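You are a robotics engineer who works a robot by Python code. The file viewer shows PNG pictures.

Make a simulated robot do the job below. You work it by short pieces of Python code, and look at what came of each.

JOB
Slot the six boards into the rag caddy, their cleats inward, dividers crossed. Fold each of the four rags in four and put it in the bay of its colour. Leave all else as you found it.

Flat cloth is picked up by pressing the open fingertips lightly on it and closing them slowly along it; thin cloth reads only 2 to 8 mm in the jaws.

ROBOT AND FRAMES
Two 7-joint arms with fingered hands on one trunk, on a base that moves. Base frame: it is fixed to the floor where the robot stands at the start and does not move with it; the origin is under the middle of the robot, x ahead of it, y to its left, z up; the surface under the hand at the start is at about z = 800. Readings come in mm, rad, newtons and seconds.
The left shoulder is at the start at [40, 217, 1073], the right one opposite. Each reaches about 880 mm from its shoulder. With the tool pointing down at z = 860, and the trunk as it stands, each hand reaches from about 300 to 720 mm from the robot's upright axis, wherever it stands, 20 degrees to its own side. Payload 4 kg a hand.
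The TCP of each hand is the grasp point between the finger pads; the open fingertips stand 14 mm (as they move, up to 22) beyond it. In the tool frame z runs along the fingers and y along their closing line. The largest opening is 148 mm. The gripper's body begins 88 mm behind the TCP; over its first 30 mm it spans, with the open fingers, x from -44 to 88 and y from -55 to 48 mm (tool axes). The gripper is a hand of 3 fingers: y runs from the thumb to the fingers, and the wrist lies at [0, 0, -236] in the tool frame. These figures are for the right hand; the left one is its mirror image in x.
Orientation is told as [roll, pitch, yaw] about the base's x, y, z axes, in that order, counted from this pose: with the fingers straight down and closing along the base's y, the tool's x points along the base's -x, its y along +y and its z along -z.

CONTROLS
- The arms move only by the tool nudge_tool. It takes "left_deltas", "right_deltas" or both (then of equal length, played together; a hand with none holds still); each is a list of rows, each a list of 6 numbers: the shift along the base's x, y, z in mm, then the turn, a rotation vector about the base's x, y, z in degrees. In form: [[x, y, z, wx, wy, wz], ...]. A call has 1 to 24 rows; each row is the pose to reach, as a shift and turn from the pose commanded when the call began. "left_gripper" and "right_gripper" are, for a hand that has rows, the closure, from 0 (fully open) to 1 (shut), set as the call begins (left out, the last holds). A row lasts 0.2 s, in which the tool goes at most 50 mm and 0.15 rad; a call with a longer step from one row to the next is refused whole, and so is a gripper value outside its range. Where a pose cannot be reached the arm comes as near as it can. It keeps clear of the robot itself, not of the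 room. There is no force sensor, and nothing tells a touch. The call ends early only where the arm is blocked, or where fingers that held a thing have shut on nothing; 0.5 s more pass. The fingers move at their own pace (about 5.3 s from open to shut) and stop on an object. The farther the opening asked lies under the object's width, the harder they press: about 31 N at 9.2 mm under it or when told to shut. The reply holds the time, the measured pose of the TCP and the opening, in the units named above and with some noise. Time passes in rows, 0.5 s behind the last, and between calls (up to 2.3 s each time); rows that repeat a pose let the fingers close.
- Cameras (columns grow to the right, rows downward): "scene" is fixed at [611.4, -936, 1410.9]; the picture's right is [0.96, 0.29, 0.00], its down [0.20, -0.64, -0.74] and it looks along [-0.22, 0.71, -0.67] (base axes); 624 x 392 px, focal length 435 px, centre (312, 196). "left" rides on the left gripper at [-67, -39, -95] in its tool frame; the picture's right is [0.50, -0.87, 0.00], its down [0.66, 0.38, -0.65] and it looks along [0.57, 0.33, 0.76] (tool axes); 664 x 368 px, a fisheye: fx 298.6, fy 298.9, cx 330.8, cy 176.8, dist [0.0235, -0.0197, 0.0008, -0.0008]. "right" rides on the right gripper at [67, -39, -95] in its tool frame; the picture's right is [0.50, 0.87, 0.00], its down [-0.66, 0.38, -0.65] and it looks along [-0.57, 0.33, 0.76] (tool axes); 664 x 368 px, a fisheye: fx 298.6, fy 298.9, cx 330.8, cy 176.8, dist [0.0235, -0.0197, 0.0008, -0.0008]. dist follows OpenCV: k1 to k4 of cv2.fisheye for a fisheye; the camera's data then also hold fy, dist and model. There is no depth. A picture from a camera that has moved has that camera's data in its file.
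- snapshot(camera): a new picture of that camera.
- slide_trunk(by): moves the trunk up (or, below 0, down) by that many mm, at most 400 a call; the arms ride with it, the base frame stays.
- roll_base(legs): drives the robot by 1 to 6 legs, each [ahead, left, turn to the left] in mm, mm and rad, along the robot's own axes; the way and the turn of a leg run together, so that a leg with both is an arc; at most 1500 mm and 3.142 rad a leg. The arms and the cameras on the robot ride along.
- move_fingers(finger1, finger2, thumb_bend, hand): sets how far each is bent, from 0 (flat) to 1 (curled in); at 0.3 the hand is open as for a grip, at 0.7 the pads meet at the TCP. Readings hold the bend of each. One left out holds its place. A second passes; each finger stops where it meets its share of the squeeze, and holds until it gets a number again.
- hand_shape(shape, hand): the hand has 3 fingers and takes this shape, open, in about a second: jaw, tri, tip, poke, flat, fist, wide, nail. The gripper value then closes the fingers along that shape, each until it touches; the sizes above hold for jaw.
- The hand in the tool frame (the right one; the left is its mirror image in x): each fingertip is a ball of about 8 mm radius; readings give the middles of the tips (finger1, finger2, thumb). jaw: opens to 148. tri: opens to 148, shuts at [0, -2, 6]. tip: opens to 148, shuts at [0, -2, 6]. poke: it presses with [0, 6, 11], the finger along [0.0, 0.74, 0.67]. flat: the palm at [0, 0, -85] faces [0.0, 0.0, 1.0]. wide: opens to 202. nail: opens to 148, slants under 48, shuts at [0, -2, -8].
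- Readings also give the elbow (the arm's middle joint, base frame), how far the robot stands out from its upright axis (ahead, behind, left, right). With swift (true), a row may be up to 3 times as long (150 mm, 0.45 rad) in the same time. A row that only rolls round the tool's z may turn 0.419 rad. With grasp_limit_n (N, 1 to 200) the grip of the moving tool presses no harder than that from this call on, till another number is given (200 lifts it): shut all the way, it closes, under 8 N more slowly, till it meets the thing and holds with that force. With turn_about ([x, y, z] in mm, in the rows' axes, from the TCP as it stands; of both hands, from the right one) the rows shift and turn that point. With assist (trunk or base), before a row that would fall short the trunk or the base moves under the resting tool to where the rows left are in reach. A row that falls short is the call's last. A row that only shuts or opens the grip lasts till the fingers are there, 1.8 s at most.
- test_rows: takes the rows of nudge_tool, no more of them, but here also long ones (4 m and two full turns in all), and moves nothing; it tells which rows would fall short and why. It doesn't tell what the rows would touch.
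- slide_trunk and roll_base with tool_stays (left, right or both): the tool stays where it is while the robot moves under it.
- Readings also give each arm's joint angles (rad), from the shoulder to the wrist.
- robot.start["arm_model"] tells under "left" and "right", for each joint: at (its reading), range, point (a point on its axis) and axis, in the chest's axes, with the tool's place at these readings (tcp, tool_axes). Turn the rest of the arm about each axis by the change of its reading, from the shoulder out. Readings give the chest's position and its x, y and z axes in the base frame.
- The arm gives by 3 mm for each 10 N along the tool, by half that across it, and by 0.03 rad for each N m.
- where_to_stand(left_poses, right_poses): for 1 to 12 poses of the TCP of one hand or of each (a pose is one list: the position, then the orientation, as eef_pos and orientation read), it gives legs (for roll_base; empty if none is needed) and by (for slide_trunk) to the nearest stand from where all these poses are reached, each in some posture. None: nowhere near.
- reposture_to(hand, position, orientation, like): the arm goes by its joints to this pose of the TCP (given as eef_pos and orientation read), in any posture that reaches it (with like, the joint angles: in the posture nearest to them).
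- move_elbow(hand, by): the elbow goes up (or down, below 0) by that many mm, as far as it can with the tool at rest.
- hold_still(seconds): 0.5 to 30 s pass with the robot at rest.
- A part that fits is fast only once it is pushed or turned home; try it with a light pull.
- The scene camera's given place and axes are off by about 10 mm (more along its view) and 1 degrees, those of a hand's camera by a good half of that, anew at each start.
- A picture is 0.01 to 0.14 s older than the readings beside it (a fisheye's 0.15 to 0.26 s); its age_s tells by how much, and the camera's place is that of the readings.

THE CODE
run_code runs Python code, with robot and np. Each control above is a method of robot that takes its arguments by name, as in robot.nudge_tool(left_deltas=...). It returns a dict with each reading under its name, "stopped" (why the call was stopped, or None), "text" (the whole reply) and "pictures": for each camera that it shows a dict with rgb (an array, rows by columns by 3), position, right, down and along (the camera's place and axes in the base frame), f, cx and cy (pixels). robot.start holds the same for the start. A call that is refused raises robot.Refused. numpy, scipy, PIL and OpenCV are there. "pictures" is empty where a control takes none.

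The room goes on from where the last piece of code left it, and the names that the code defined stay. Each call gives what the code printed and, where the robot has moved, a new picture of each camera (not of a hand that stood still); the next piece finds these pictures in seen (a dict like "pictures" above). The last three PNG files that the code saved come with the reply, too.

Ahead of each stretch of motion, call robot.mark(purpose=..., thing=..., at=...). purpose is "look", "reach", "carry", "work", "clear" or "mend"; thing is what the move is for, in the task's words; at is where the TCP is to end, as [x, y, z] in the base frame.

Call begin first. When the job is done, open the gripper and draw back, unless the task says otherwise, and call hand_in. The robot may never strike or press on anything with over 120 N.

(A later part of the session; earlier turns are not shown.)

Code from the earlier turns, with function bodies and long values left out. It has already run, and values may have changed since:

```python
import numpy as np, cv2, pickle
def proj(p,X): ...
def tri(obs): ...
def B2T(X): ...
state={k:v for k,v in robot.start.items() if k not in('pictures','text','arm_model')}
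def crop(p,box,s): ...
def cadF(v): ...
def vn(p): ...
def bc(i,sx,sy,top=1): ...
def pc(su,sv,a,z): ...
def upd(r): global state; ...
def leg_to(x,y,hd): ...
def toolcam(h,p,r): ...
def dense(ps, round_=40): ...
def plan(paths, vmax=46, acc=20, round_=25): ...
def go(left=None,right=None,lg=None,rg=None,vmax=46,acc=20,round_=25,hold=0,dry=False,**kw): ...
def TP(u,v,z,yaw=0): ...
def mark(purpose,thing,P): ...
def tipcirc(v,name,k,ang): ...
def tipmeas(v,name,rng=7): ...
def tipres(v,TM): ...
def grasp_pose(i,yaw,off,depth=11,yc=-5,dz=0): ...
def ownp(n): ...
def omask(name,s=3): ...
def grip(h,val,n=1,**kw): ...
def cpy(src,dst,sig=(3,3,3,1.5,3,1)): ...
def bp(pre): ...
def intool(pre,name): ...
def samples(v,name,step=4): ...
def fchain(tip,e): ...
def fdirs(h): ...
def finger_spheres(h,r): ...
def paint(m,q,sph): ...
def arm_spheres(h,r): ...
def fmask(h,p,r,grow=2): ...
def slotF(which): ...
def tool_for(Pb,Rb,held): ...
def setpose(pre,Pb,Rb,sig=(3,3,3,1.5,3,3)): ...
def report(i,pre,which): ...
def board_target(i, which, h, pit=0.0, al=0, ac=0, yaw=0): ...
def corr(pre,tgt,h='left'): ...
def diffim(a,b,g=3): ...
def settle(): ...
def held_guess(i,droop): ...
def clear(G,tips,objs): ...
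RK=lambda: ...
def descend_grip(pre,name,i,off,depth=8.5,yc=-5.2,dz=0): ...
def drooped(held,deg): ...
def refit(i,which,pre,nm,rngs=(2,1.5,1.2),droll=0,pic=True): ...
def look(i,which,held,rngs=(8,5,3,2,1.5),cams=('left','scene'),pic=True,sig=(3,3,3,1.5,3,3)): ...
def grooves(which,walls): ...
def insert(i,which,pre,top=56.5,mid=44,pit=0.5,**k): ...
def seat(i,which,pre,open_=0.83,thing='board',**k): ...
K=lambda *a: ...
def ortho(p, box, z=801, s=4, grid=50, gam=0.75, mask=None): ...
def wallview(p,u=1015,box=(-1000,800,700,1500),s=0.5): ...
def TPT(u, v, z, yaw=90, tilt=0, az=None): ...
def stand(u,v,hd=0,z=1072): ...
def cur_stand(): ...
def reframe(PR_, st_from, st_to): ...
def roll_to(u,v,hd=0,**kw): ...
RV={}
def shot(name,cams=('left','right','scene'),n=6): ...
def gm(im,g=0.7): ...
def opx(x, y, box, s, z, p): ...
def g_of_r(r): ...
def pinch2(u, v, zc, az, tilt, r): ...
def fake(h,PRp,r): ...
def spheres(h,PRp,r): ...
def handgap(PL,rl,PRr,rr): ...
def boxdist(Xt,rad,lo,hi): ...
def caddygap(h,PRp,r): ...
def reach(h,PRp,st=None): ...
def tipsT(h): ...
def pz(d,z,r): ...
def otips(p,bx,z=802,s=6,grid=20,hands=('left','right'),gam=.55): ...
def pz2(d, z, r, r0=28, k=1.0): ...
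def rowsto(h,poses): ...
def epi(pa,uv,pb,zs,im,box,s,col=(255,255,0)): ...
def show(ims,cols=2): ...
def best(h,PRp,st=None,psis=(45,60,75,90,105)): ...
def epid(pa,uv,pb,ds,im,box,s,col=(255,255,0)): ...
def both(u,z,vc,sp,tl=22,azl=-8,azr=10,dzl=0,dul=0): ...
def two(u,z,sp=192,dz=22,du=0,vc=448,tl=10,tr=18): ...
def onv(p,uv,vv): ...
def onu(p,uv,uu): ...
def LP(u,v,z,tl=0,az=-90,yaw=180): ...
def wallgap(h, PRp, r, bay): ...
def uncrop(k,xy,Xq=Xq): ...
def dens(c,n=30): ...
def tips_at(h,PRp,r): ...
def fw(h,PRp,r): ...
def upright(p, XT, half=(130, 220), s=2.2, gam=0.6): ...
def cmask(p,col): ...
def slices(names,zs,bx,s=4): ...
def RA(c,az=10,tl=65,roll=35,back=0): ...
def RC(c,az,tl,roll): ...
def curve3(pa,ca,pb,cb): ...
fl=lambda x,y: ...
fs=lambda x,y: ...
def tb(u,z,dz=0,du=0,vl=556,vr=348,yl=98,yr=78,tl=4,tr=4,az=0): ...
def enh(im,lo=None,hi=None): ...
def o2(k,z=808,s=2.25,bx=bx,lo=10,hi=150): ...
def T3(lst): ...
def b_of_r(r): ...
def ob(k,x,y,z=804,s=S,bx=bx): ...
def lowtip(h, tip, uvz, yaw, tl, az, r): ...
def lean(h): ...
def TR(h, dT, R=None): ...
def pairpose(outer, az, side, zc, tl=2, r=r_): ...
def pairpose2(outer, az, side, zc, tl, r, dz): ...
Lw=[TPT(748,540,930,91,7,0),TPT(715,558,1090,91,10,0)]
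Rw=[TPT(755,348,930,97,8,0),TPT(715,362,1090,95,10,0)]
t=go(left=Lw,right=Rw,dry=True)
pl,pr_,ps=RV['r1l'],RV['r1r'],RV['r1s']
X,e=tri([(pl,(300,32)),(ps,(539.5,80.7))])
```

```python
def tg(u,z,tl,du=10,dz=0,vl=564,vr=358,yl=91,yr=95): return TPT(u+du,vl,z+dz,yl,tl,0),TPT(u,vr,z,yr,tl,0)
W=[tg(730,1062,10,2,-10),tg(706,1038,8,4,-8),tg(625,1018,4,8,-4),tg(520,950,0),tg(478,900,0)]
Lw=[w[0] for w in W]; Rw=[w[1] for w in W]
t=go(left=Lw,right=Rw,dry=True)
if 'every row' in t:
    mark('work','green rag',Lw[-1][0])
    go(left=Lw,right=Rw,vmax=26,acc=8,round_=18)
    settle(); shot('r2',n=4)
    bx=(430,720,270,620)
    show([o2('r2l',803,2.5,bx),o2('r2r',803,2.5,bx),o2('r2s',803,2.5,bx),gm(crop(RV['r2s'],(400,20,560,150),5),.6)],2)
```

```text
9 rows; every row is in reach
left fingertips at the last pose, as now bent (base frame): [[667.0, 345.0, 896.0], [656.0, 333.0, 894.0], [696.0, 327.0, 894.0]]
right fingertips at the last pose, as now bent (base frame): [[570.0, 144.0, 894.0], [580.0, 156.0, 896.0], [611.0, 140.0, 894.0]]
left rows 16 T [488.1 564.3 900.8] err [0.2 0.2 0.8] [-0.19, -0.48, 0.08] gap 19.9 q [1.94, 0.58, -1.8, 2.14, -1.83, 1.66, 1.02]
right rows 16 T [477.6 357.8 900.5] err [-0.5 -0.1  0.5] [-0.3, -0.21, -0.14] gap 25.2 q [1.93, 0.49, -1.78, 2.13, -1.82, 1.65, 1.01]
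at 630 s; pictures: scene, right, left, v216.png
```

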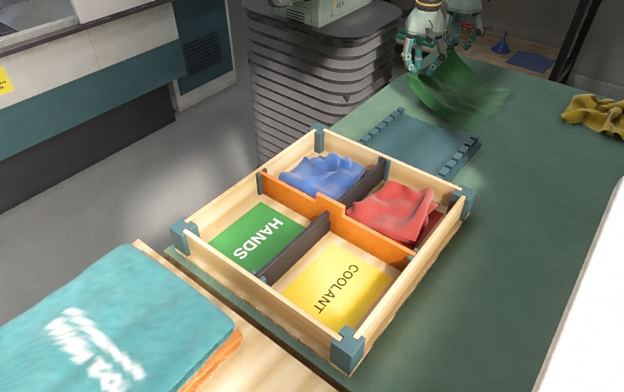

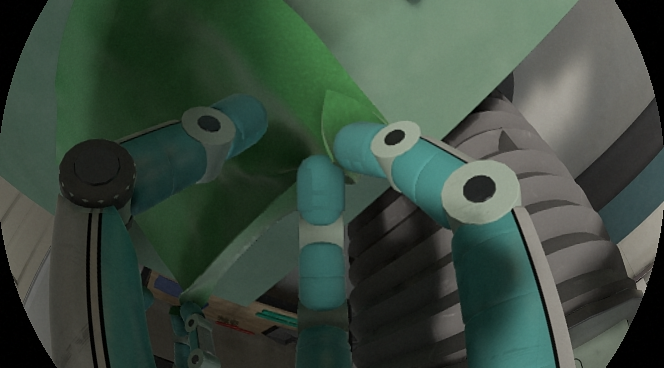

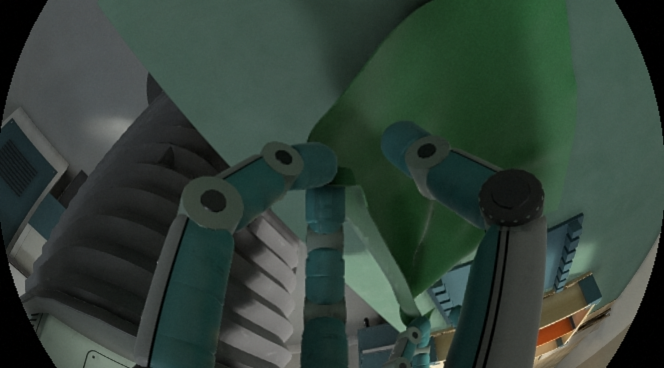

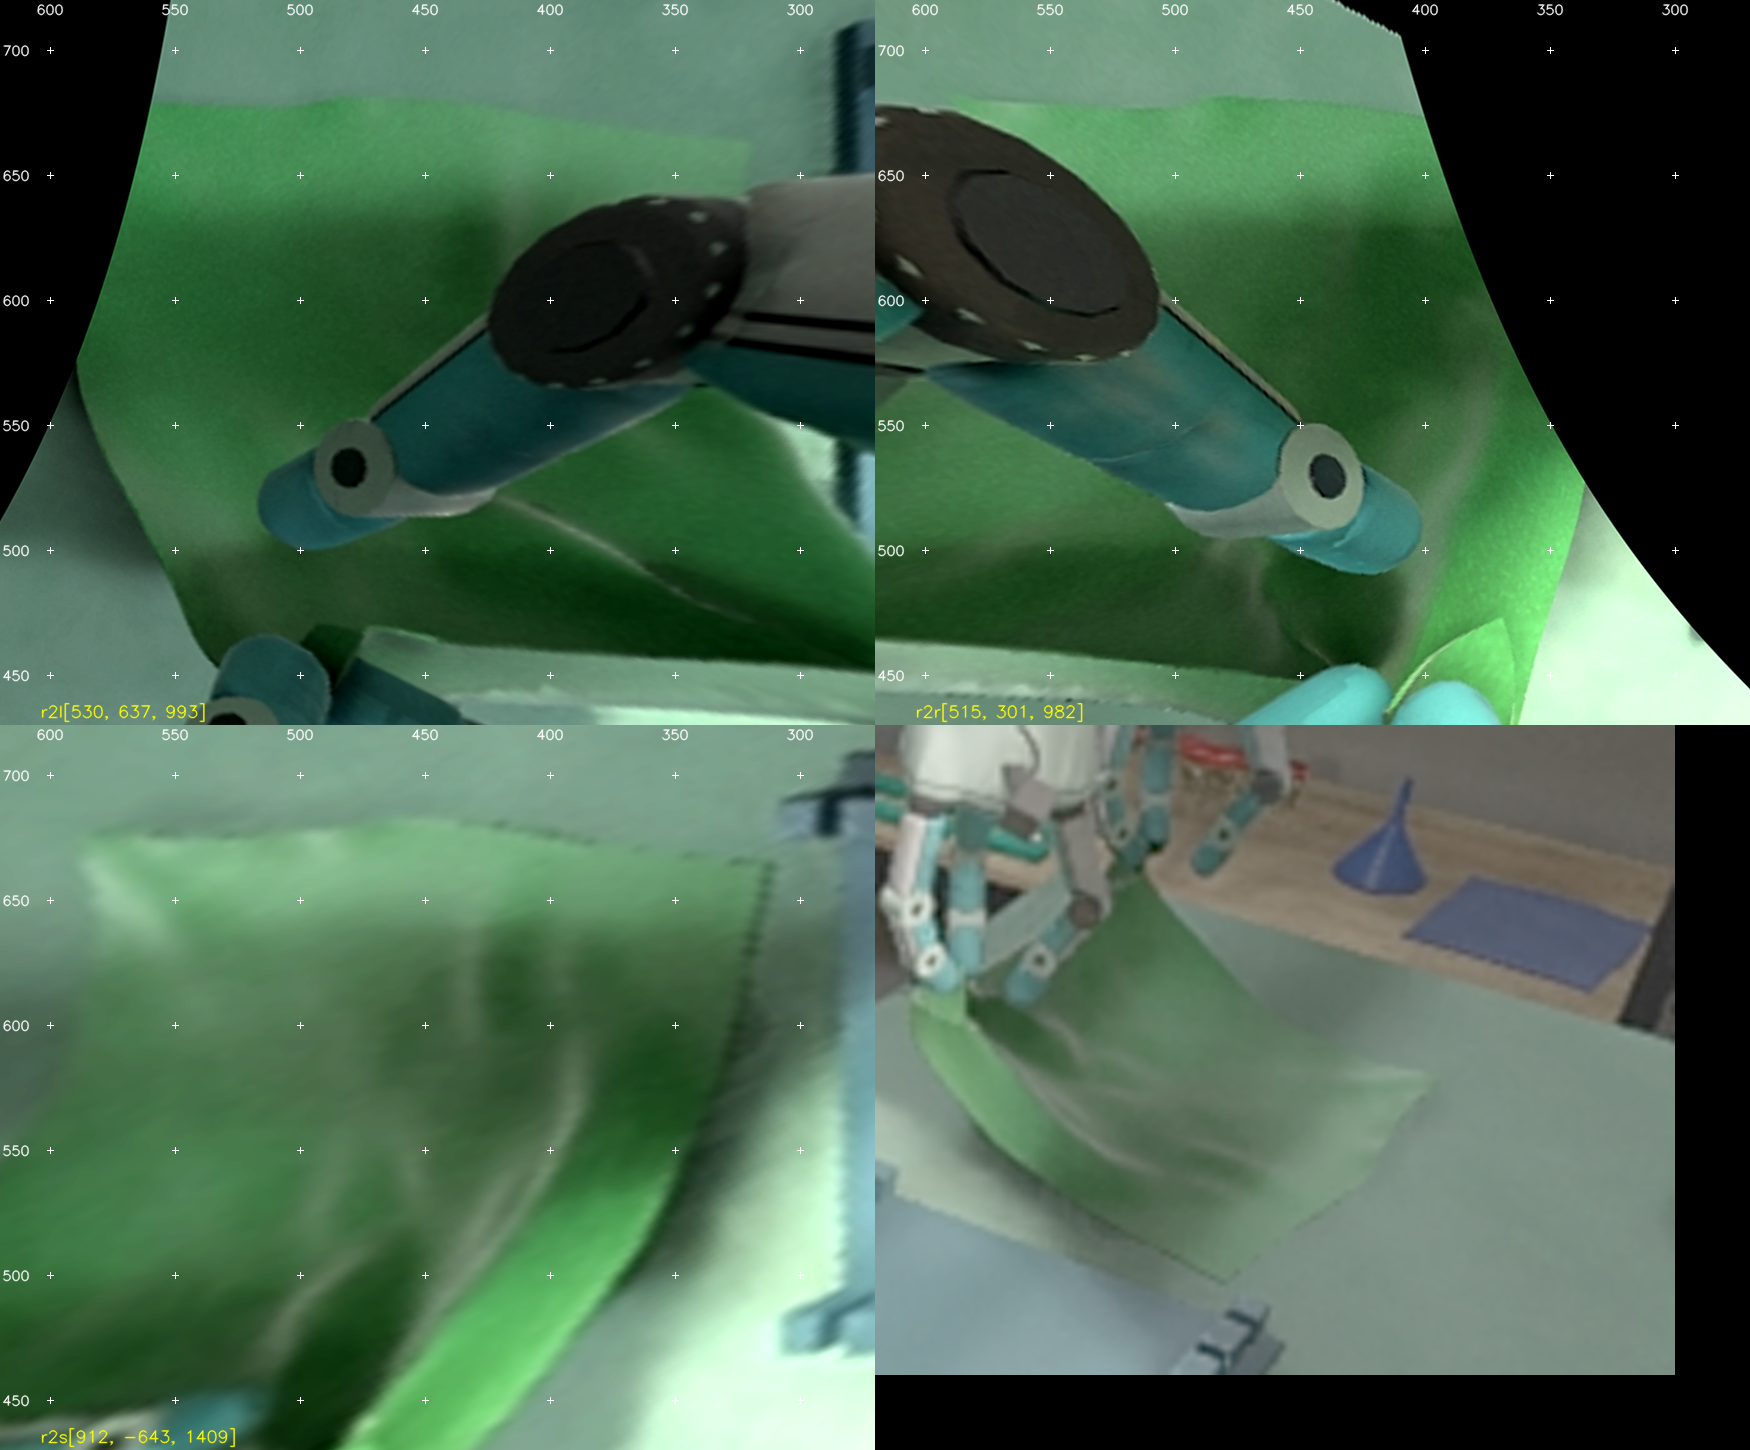

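```python
W=[tg(500,882,0,14,2,566,360),tg(550,876,0,15,0,570,364),tg(600,862,0,15,0,573,367),tg(630,846,0,15,0,574,368)]
Lw=[w[0] for w in W]; Rw=[w[1] for w in W]
mark('work','green rag',Lw[-1][0])
go(left=Lw,right=Rw,vmax=22,acc=8,round_=15)
settle(); shot('r3',n=5)
bx=(500,720,280,620)
show([otips(RV['r3l'],bx,803,2.6,20),otips(RV['r3r'],bx,803,2.6,20),gm(RV['r3l']['rgb'],.55),gm(RV['r3r']['rgb'],.55)],2)
show([gm(crop(RV['r3s'],(420,30,560,150),6),.6)],1)
```

```text
left rows 10 T [645.  574.6 845. ] err [ 0.2  0.5 -1. ] [0.19, 0.17, 0.08] gap 19.9 q [1.8, 0.43, -1.91, 1.49, -1.82, 1.61, 0.54]
right rows 10 T [631.2 368.1 845.9] err [ 1.1 -0.3 -0.1] [-0.08, 0.14, 0.26] gap 25.2 q [1.8, 0.32, -1.91, 1.5, -1.8, 1.59, 0.54]
at 634 s; pictures: scene, right, left, v217.png, v218.png
```

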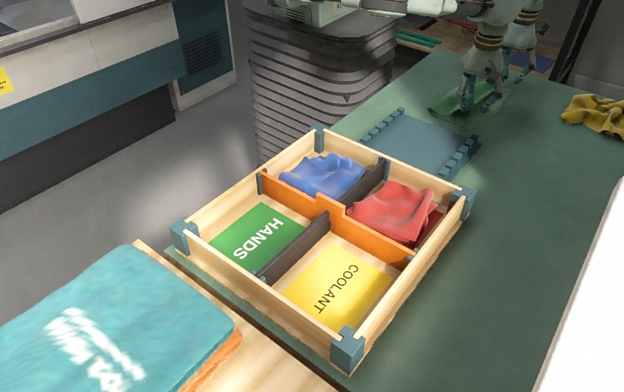

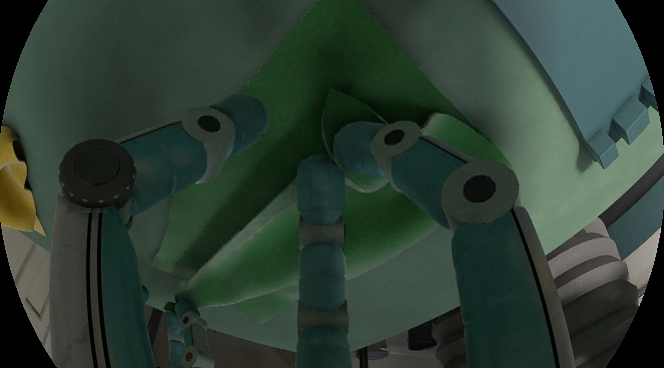

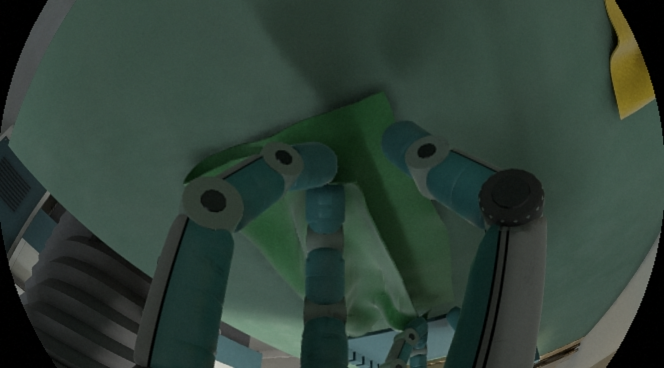

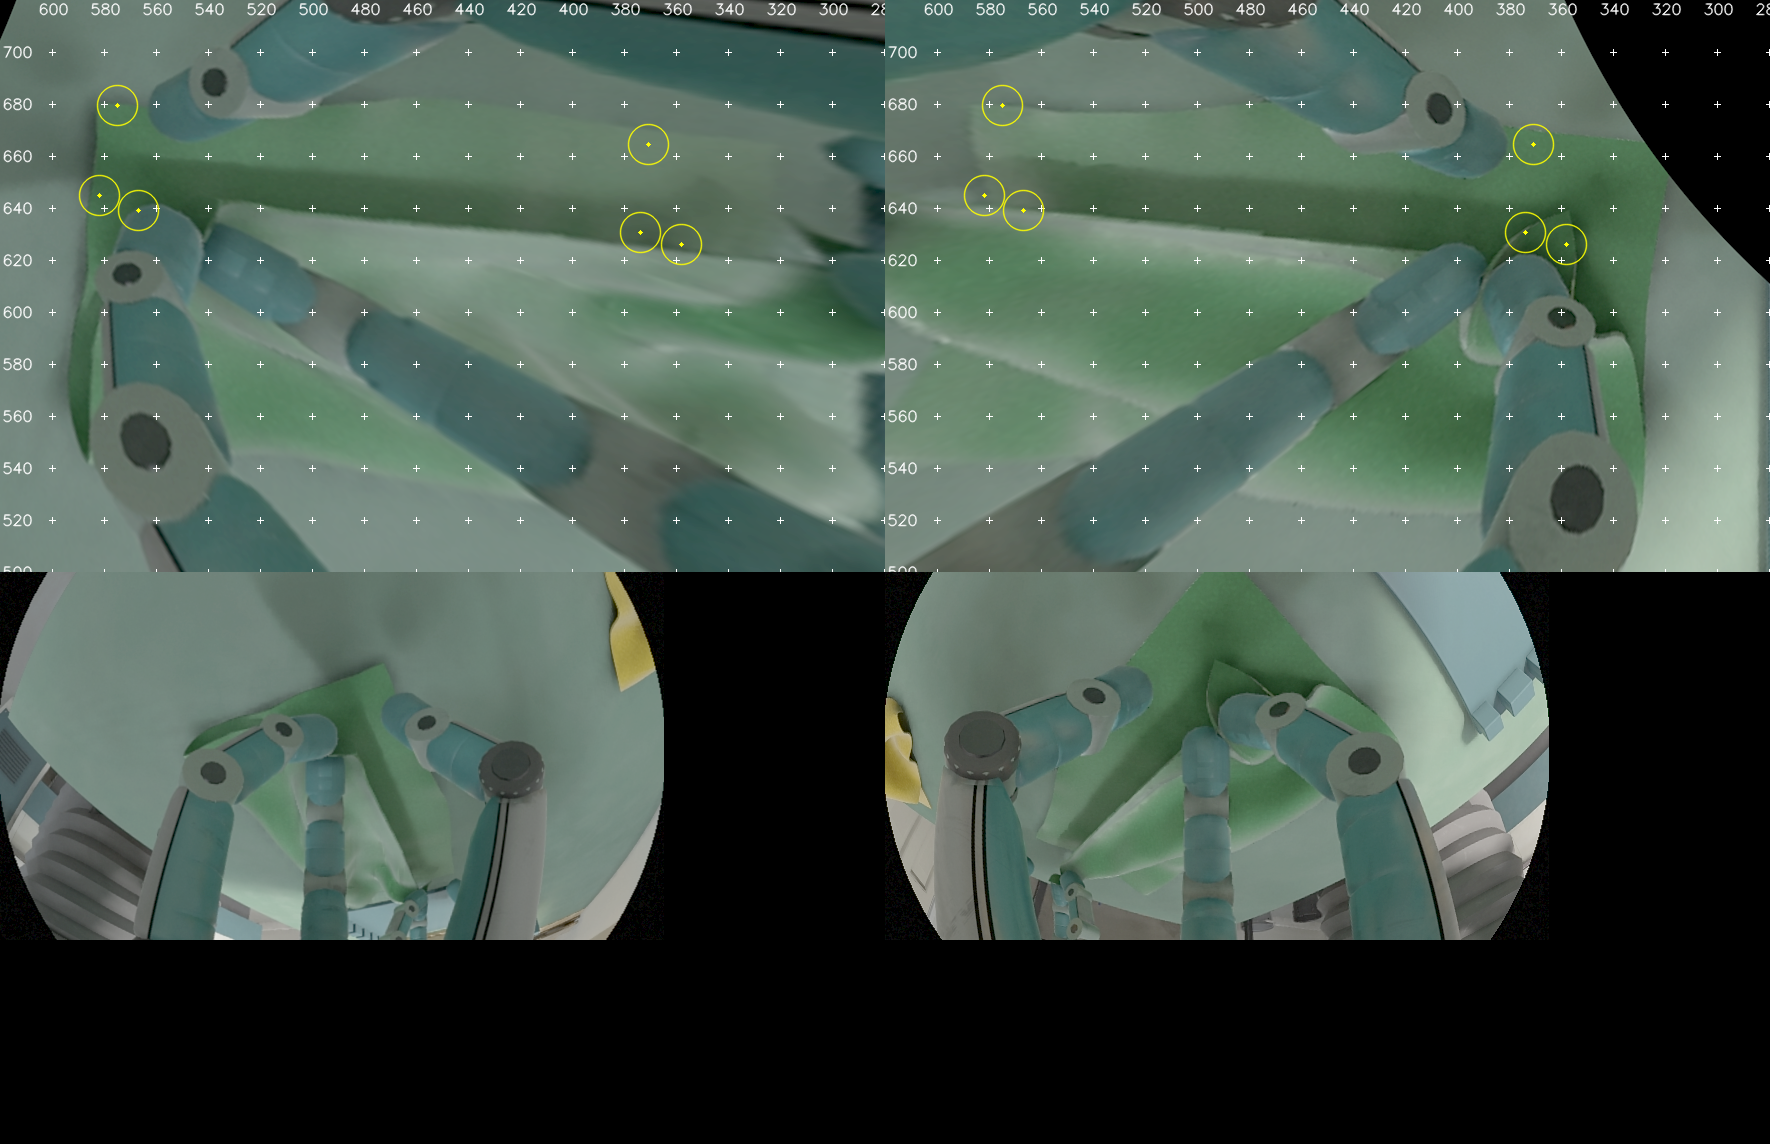

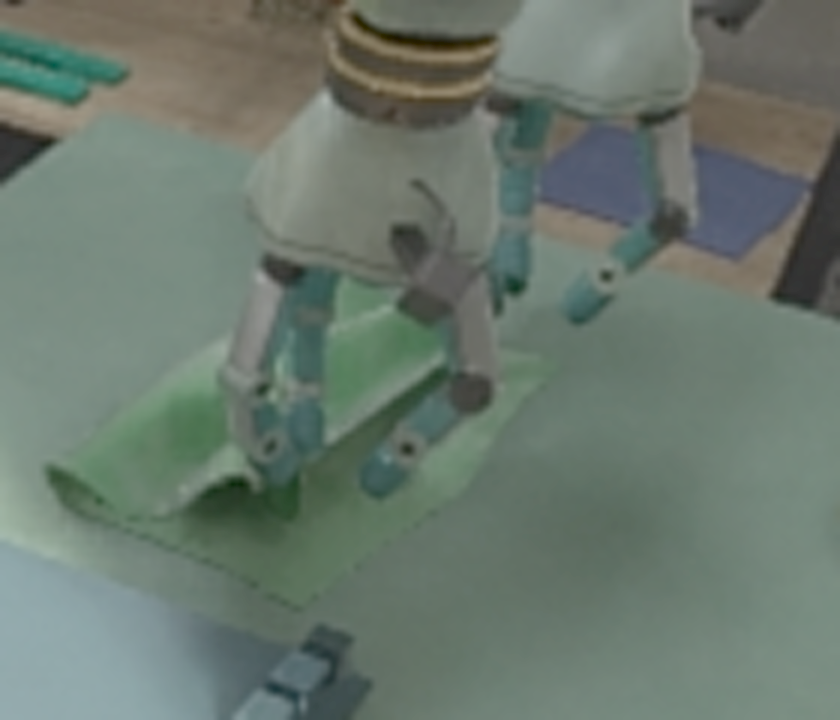

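```python
Lw=[TPT(662,574,841,91),TPT(673,574,832,91)]; Rw=[TPT(646,367,844,95),TPT(657,365,838,95)]
mark('work','green rag',Lw[-1][0])
go(left=Lw,right=Rw,vmax=12,acc=6,round_=6)
settle(); shot('r4',n=5)
show([otips(RV['r4l'],bx,803,2.6,20),otips(RV['r4r'],bx,803,2.6,20),enh(crop(RV['r4l'],(150,60,480,300),2.7),10,140),enh(crop(RV['r4r'],(200,0,530,240),2.7),10,140)],2)
```

```text
left rows 4 T [672.9 573.2 832. ] err [-0.3 -0.7  0. ] [0.21, 0.23, 0.08] gap 19.9 q [1.76, 0.38, -1.92, 1.34, -1.81, 1.61, 0.44]
right rows 4 T [657.1 364.6 838.4] err [-0.  -0.5  0.4] [-0.06, 0.2, -0.14] gap 25.2 q [1.78, 0.29, -1.92, 1.37, -1.78, 1.59, 0.45]
at 635 s; pictures: scene, right, left, v219.png
```

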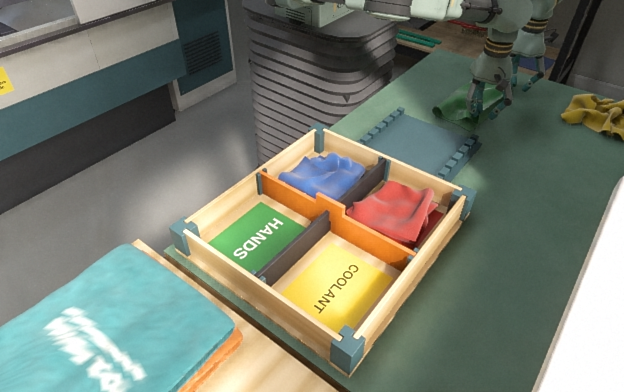

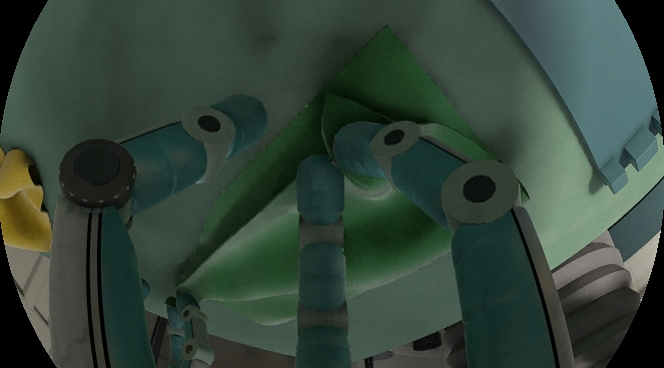

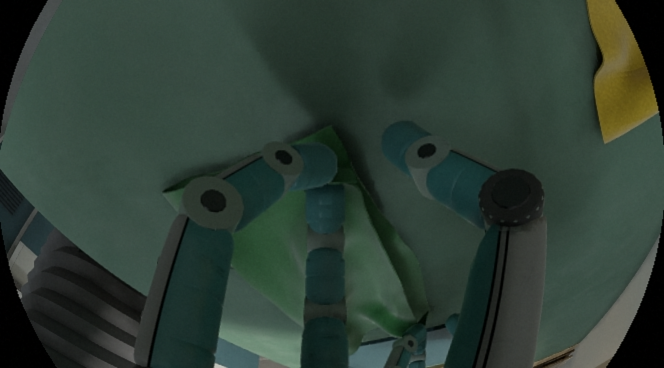

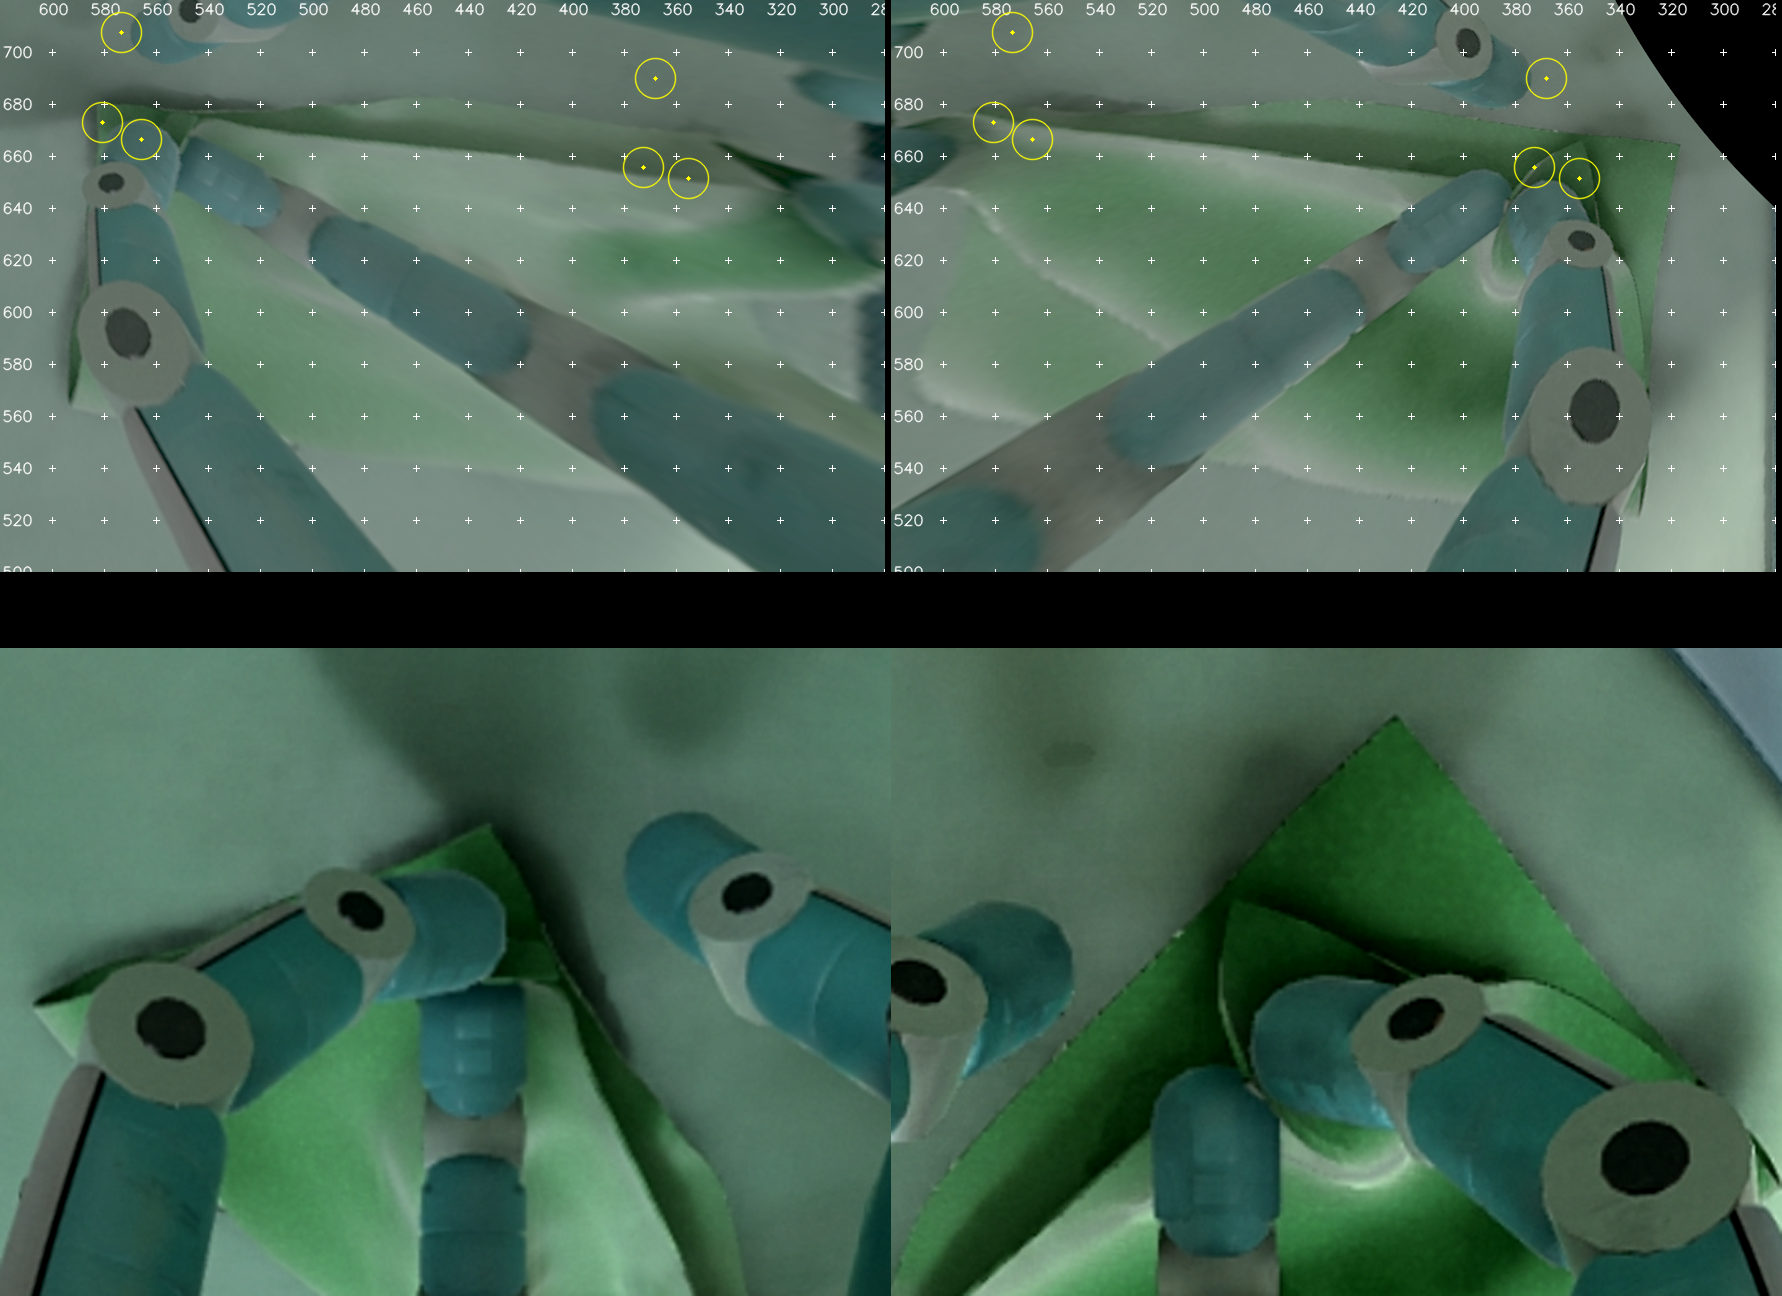

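```python
show([enh(crop(RV['r4s'],(420,70,520,140),9),20,200),enh(crop(RV['r4r'],(440,110,560,240),6),10,220)],2)
bx2=(500,700,290,400)
show([otips(RV['r4s'],bx2,803,4,20),otips(RV['r4r'],bx2,803,4,20),otips(RV['r4s'],bx2,815,4,20),otips(RV['r4r'],bx2,815,4,20)],4)
```

```text
at 635 s; pictures: v220.png, v221.png
```

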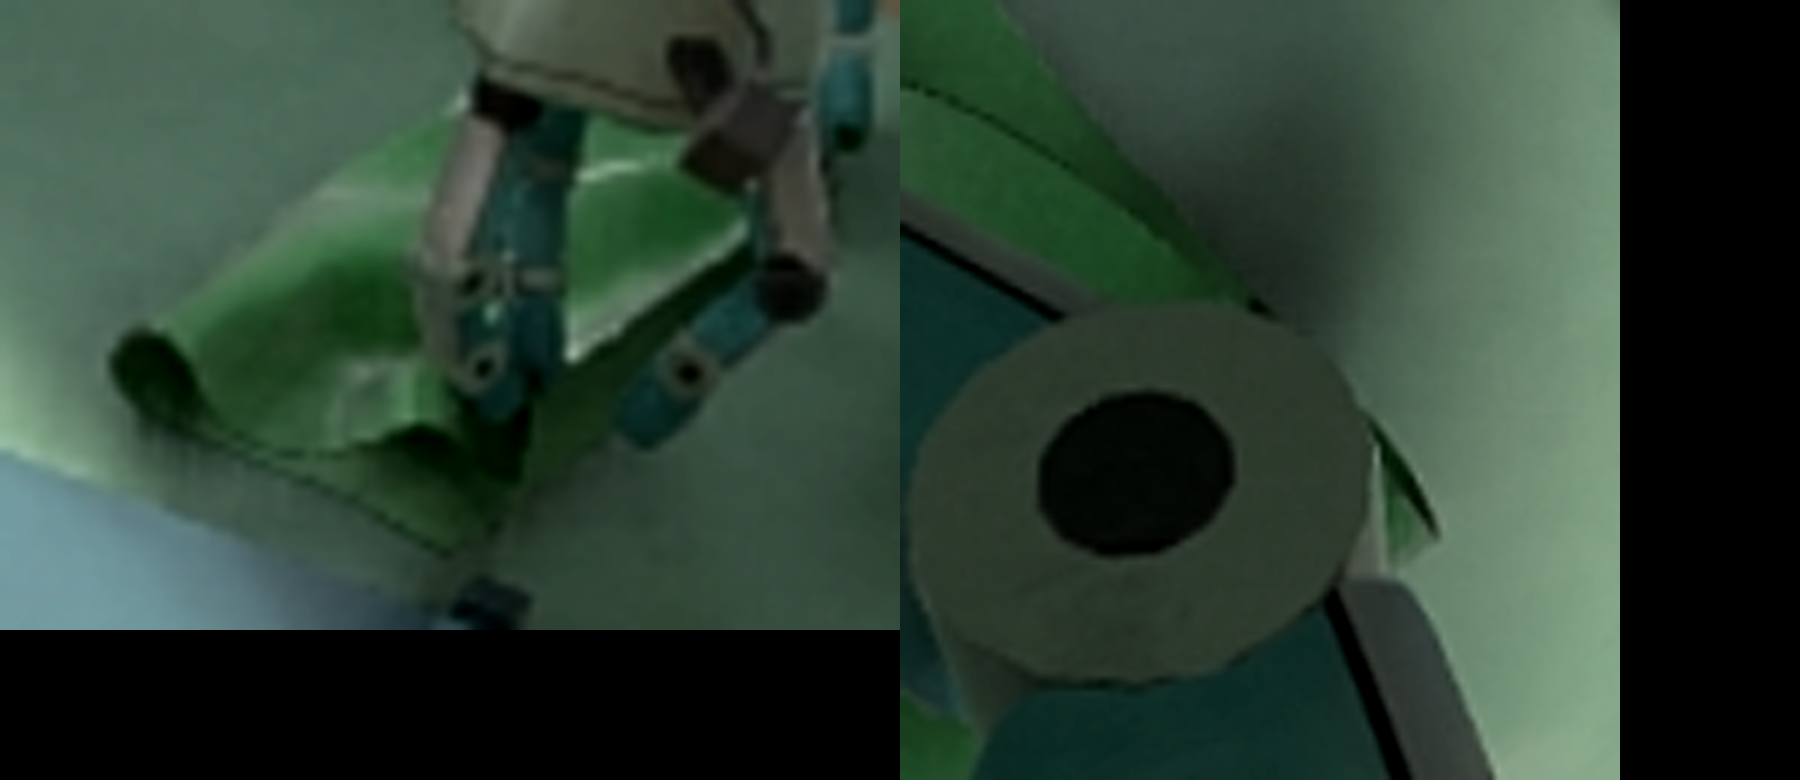

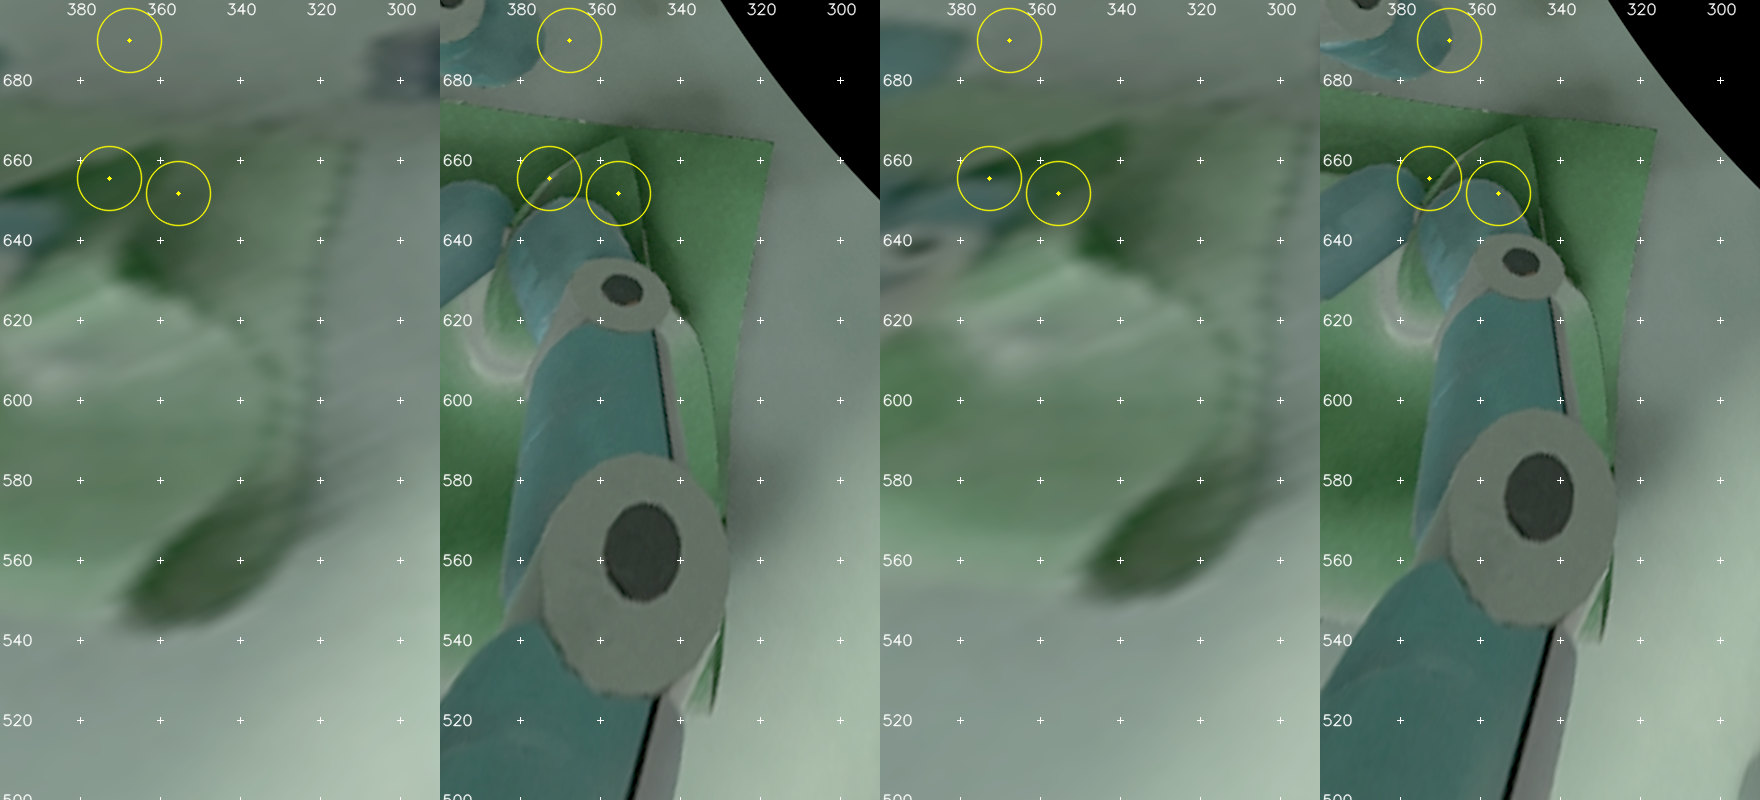

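```python
Lw=[TPT(674,574,829,91)]; Rw=[TPT(665,363,833,95)]
mark('work','green rag',Lw[-1][0])
go(left=Lw,right=Rw,vmax=6,acc=4)
Lh=LP(622,545,905,4); Rh=TPT(625,300,965,85,8,0)
mark('clear','green rag',Lh[0])
g=g_of_r(27)
r=upd(robot.nudge_tool(left_deltas=[[0,0,1.5*i,0,0,0] for i in range(1,5)],right_deltas=[[0,0,1.5*i,0,0,0] for i in range(1,5)],left_gripper=g,right_gripper=g))
print(state['left_finger_gap'],state['right_finger_gap'],state['left_bend'],state['right_bend'])
L2=TPT(672,573,872,97); R2=TPT(664,360,875,95)
go(left=[L2,Lh],right=[R2,Rh],vmax=35,acc=12)
settle(); shot('r5',n=6)
bx=(510,730,280,630)
show([otips(RV['r5l'],bx,804,2.6,20),otips(RV['r5r'],bx,804,2.6,20),enh(crop(RV['r5l'],(130,0,470,260),2.7),10,140),enh(crop(RV['r5r'],(180,0,480,260),2.7),10,140)],2)
```

```text
left rows 3 T [674.1 574.3 829.2] err [0.2 0.3 0.2] [-0.37, 0.14, -0.04] gap 19.9 q [1.75, 0.38, -1.92, 1.34, -1.81, 1.6, 0.45]
right rows 3 T [664.9 363.1 833.2] err [-0.1  0.1  0.2] [0.22, -0.25, 0.26] gap 25.0 q [1.77, 0.29, -1.92, 1.34, -1.79, 1.58, 0.42]
37.9 37.9 [0.59, 0.59, 0.6] [0.59, 0.6, 0.6]
left rows 17 T [622.  544.7 905.7] err [-0.1 -0.3  0.7] [0.41, 0.27, -0.23] gap 37.7 q [1.82, 0.45, -1.74, 1.56, -1.86, 1.76, 2.11]
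right rows 17 T [624.6 299.1 964.5] err [-0.7 -0.7 -0.5] [0.33, -0.1, -0.27] gap 37.7 q [2.05, 0.53, -1.88, 1.68, -1.81, 1.69, 0.66]
at 642 s; pictures: scene, right, left, v222.png
```

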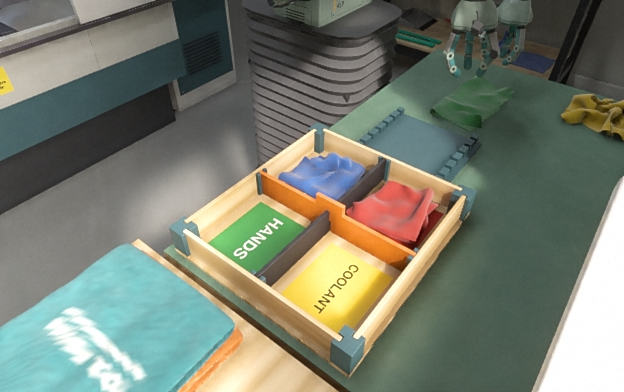

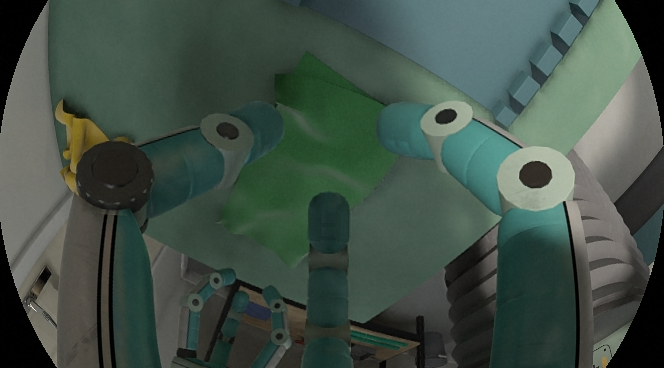

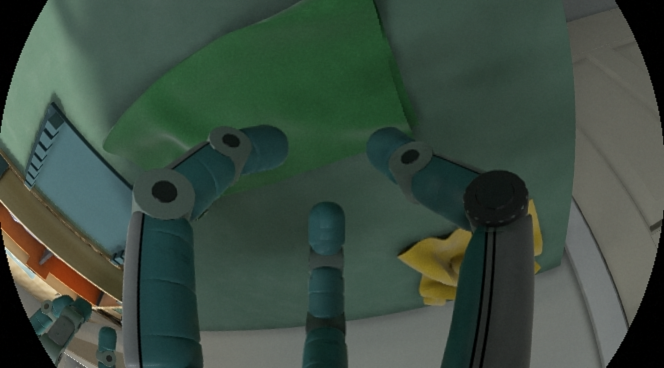

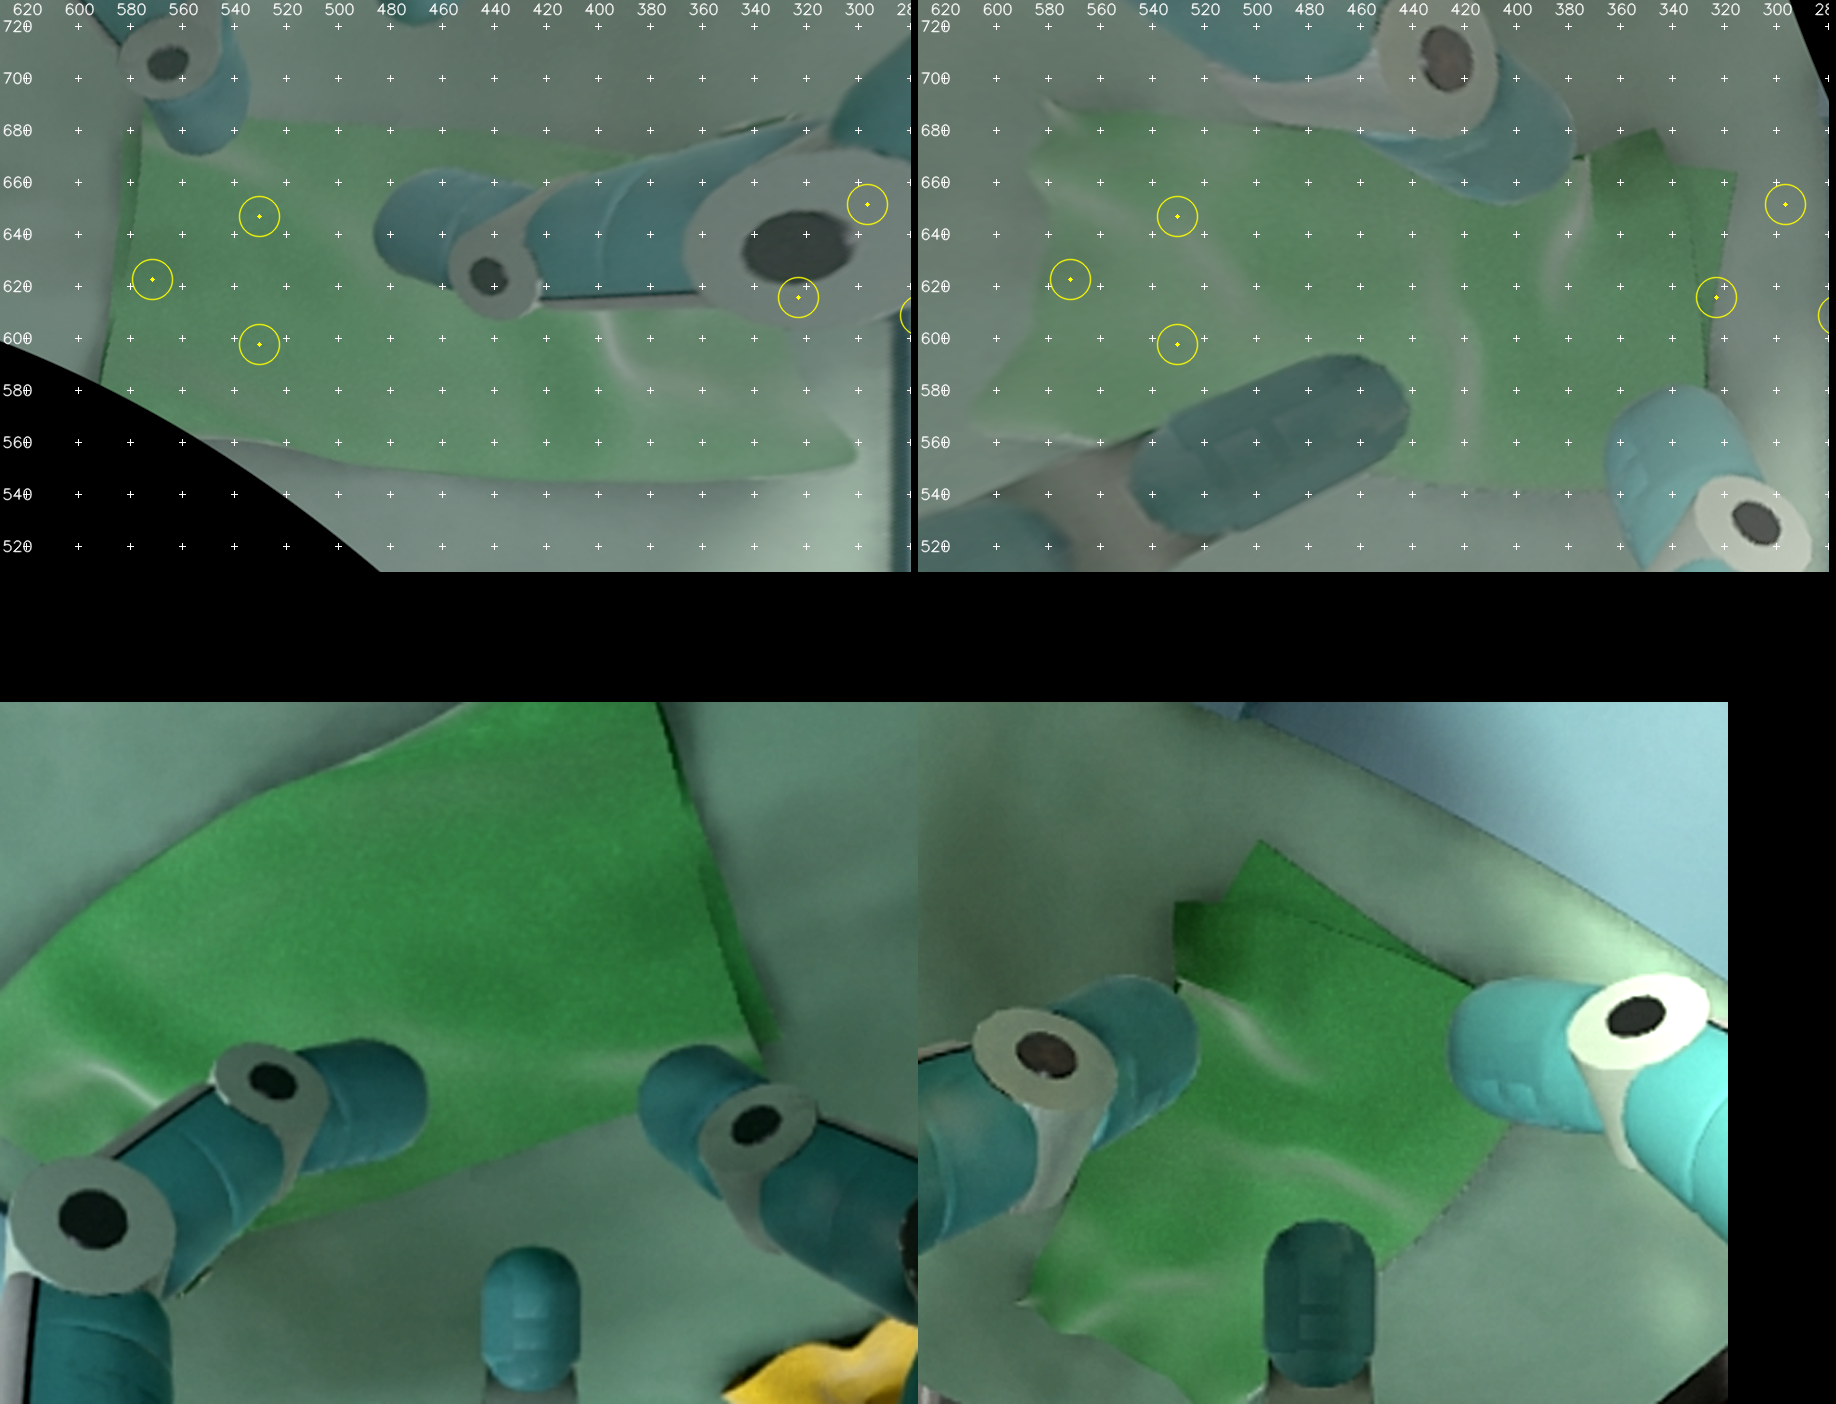

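```python
az=85; e=np.array([624,587.]); c=e-38.5*np.array([np.cos(np.radians(az)),np.sin(np.radians(az))]); print(c)
G=TPT(c[0],c[1],815.9,az+90,4.0,az-180); H=TPT(c[0],c[1],850,az+90,4.0,az-180)
mark('reach','green rag',G[0])
upd(robot.move_fingers(finger1=0.69,finger2=0.69,thumb_bend=0.48,hand='left'))
go(left=[H,G],vmax=25,acc=8)
print(tipsT('left'),state['left_bend'],lean('left'))
shot('r6',('left',),n=2)
mark('work','green rag',TPT(c[0],c[1],870,az+90,4.6,az-180)[0])
upd(robot.move_fingers(thumb_bend=0.6,hand='left')); print(tipsT('left'),state['left_bend'])
shot('r7',('left',),n=3)
bx=(550,700,490,640)
show([otips(RV['r6l'],bx,804,4,20),enh(crop(RV['r7l'],(200,0,520,270),2.8),10,140)],2)
```

```text
[620.6 548.6]
left rows 6 T [620.4 548.9 817.5] err [-0.1  0.3  1.6] [-0.14, -0.51, 0.36] gap 38.9 q [1.66, 0.47, -1.77, 1.61, -1.95, 1.61, 2.13]
[[612.2 544.2 811.9]
 [628.3 543.4 811.7]
 [624.7 596.  807.5]] [0.69, 0.69, 0.48] [ 0.2 -3.9]
[[612.5 546.4 812.4]
 [628.6 545.6 812.2]
 [623.2 581.8 809.2]] [0.69, 0.69, 0.59]
at 646 s; pictures: scene, left, v223.png
```

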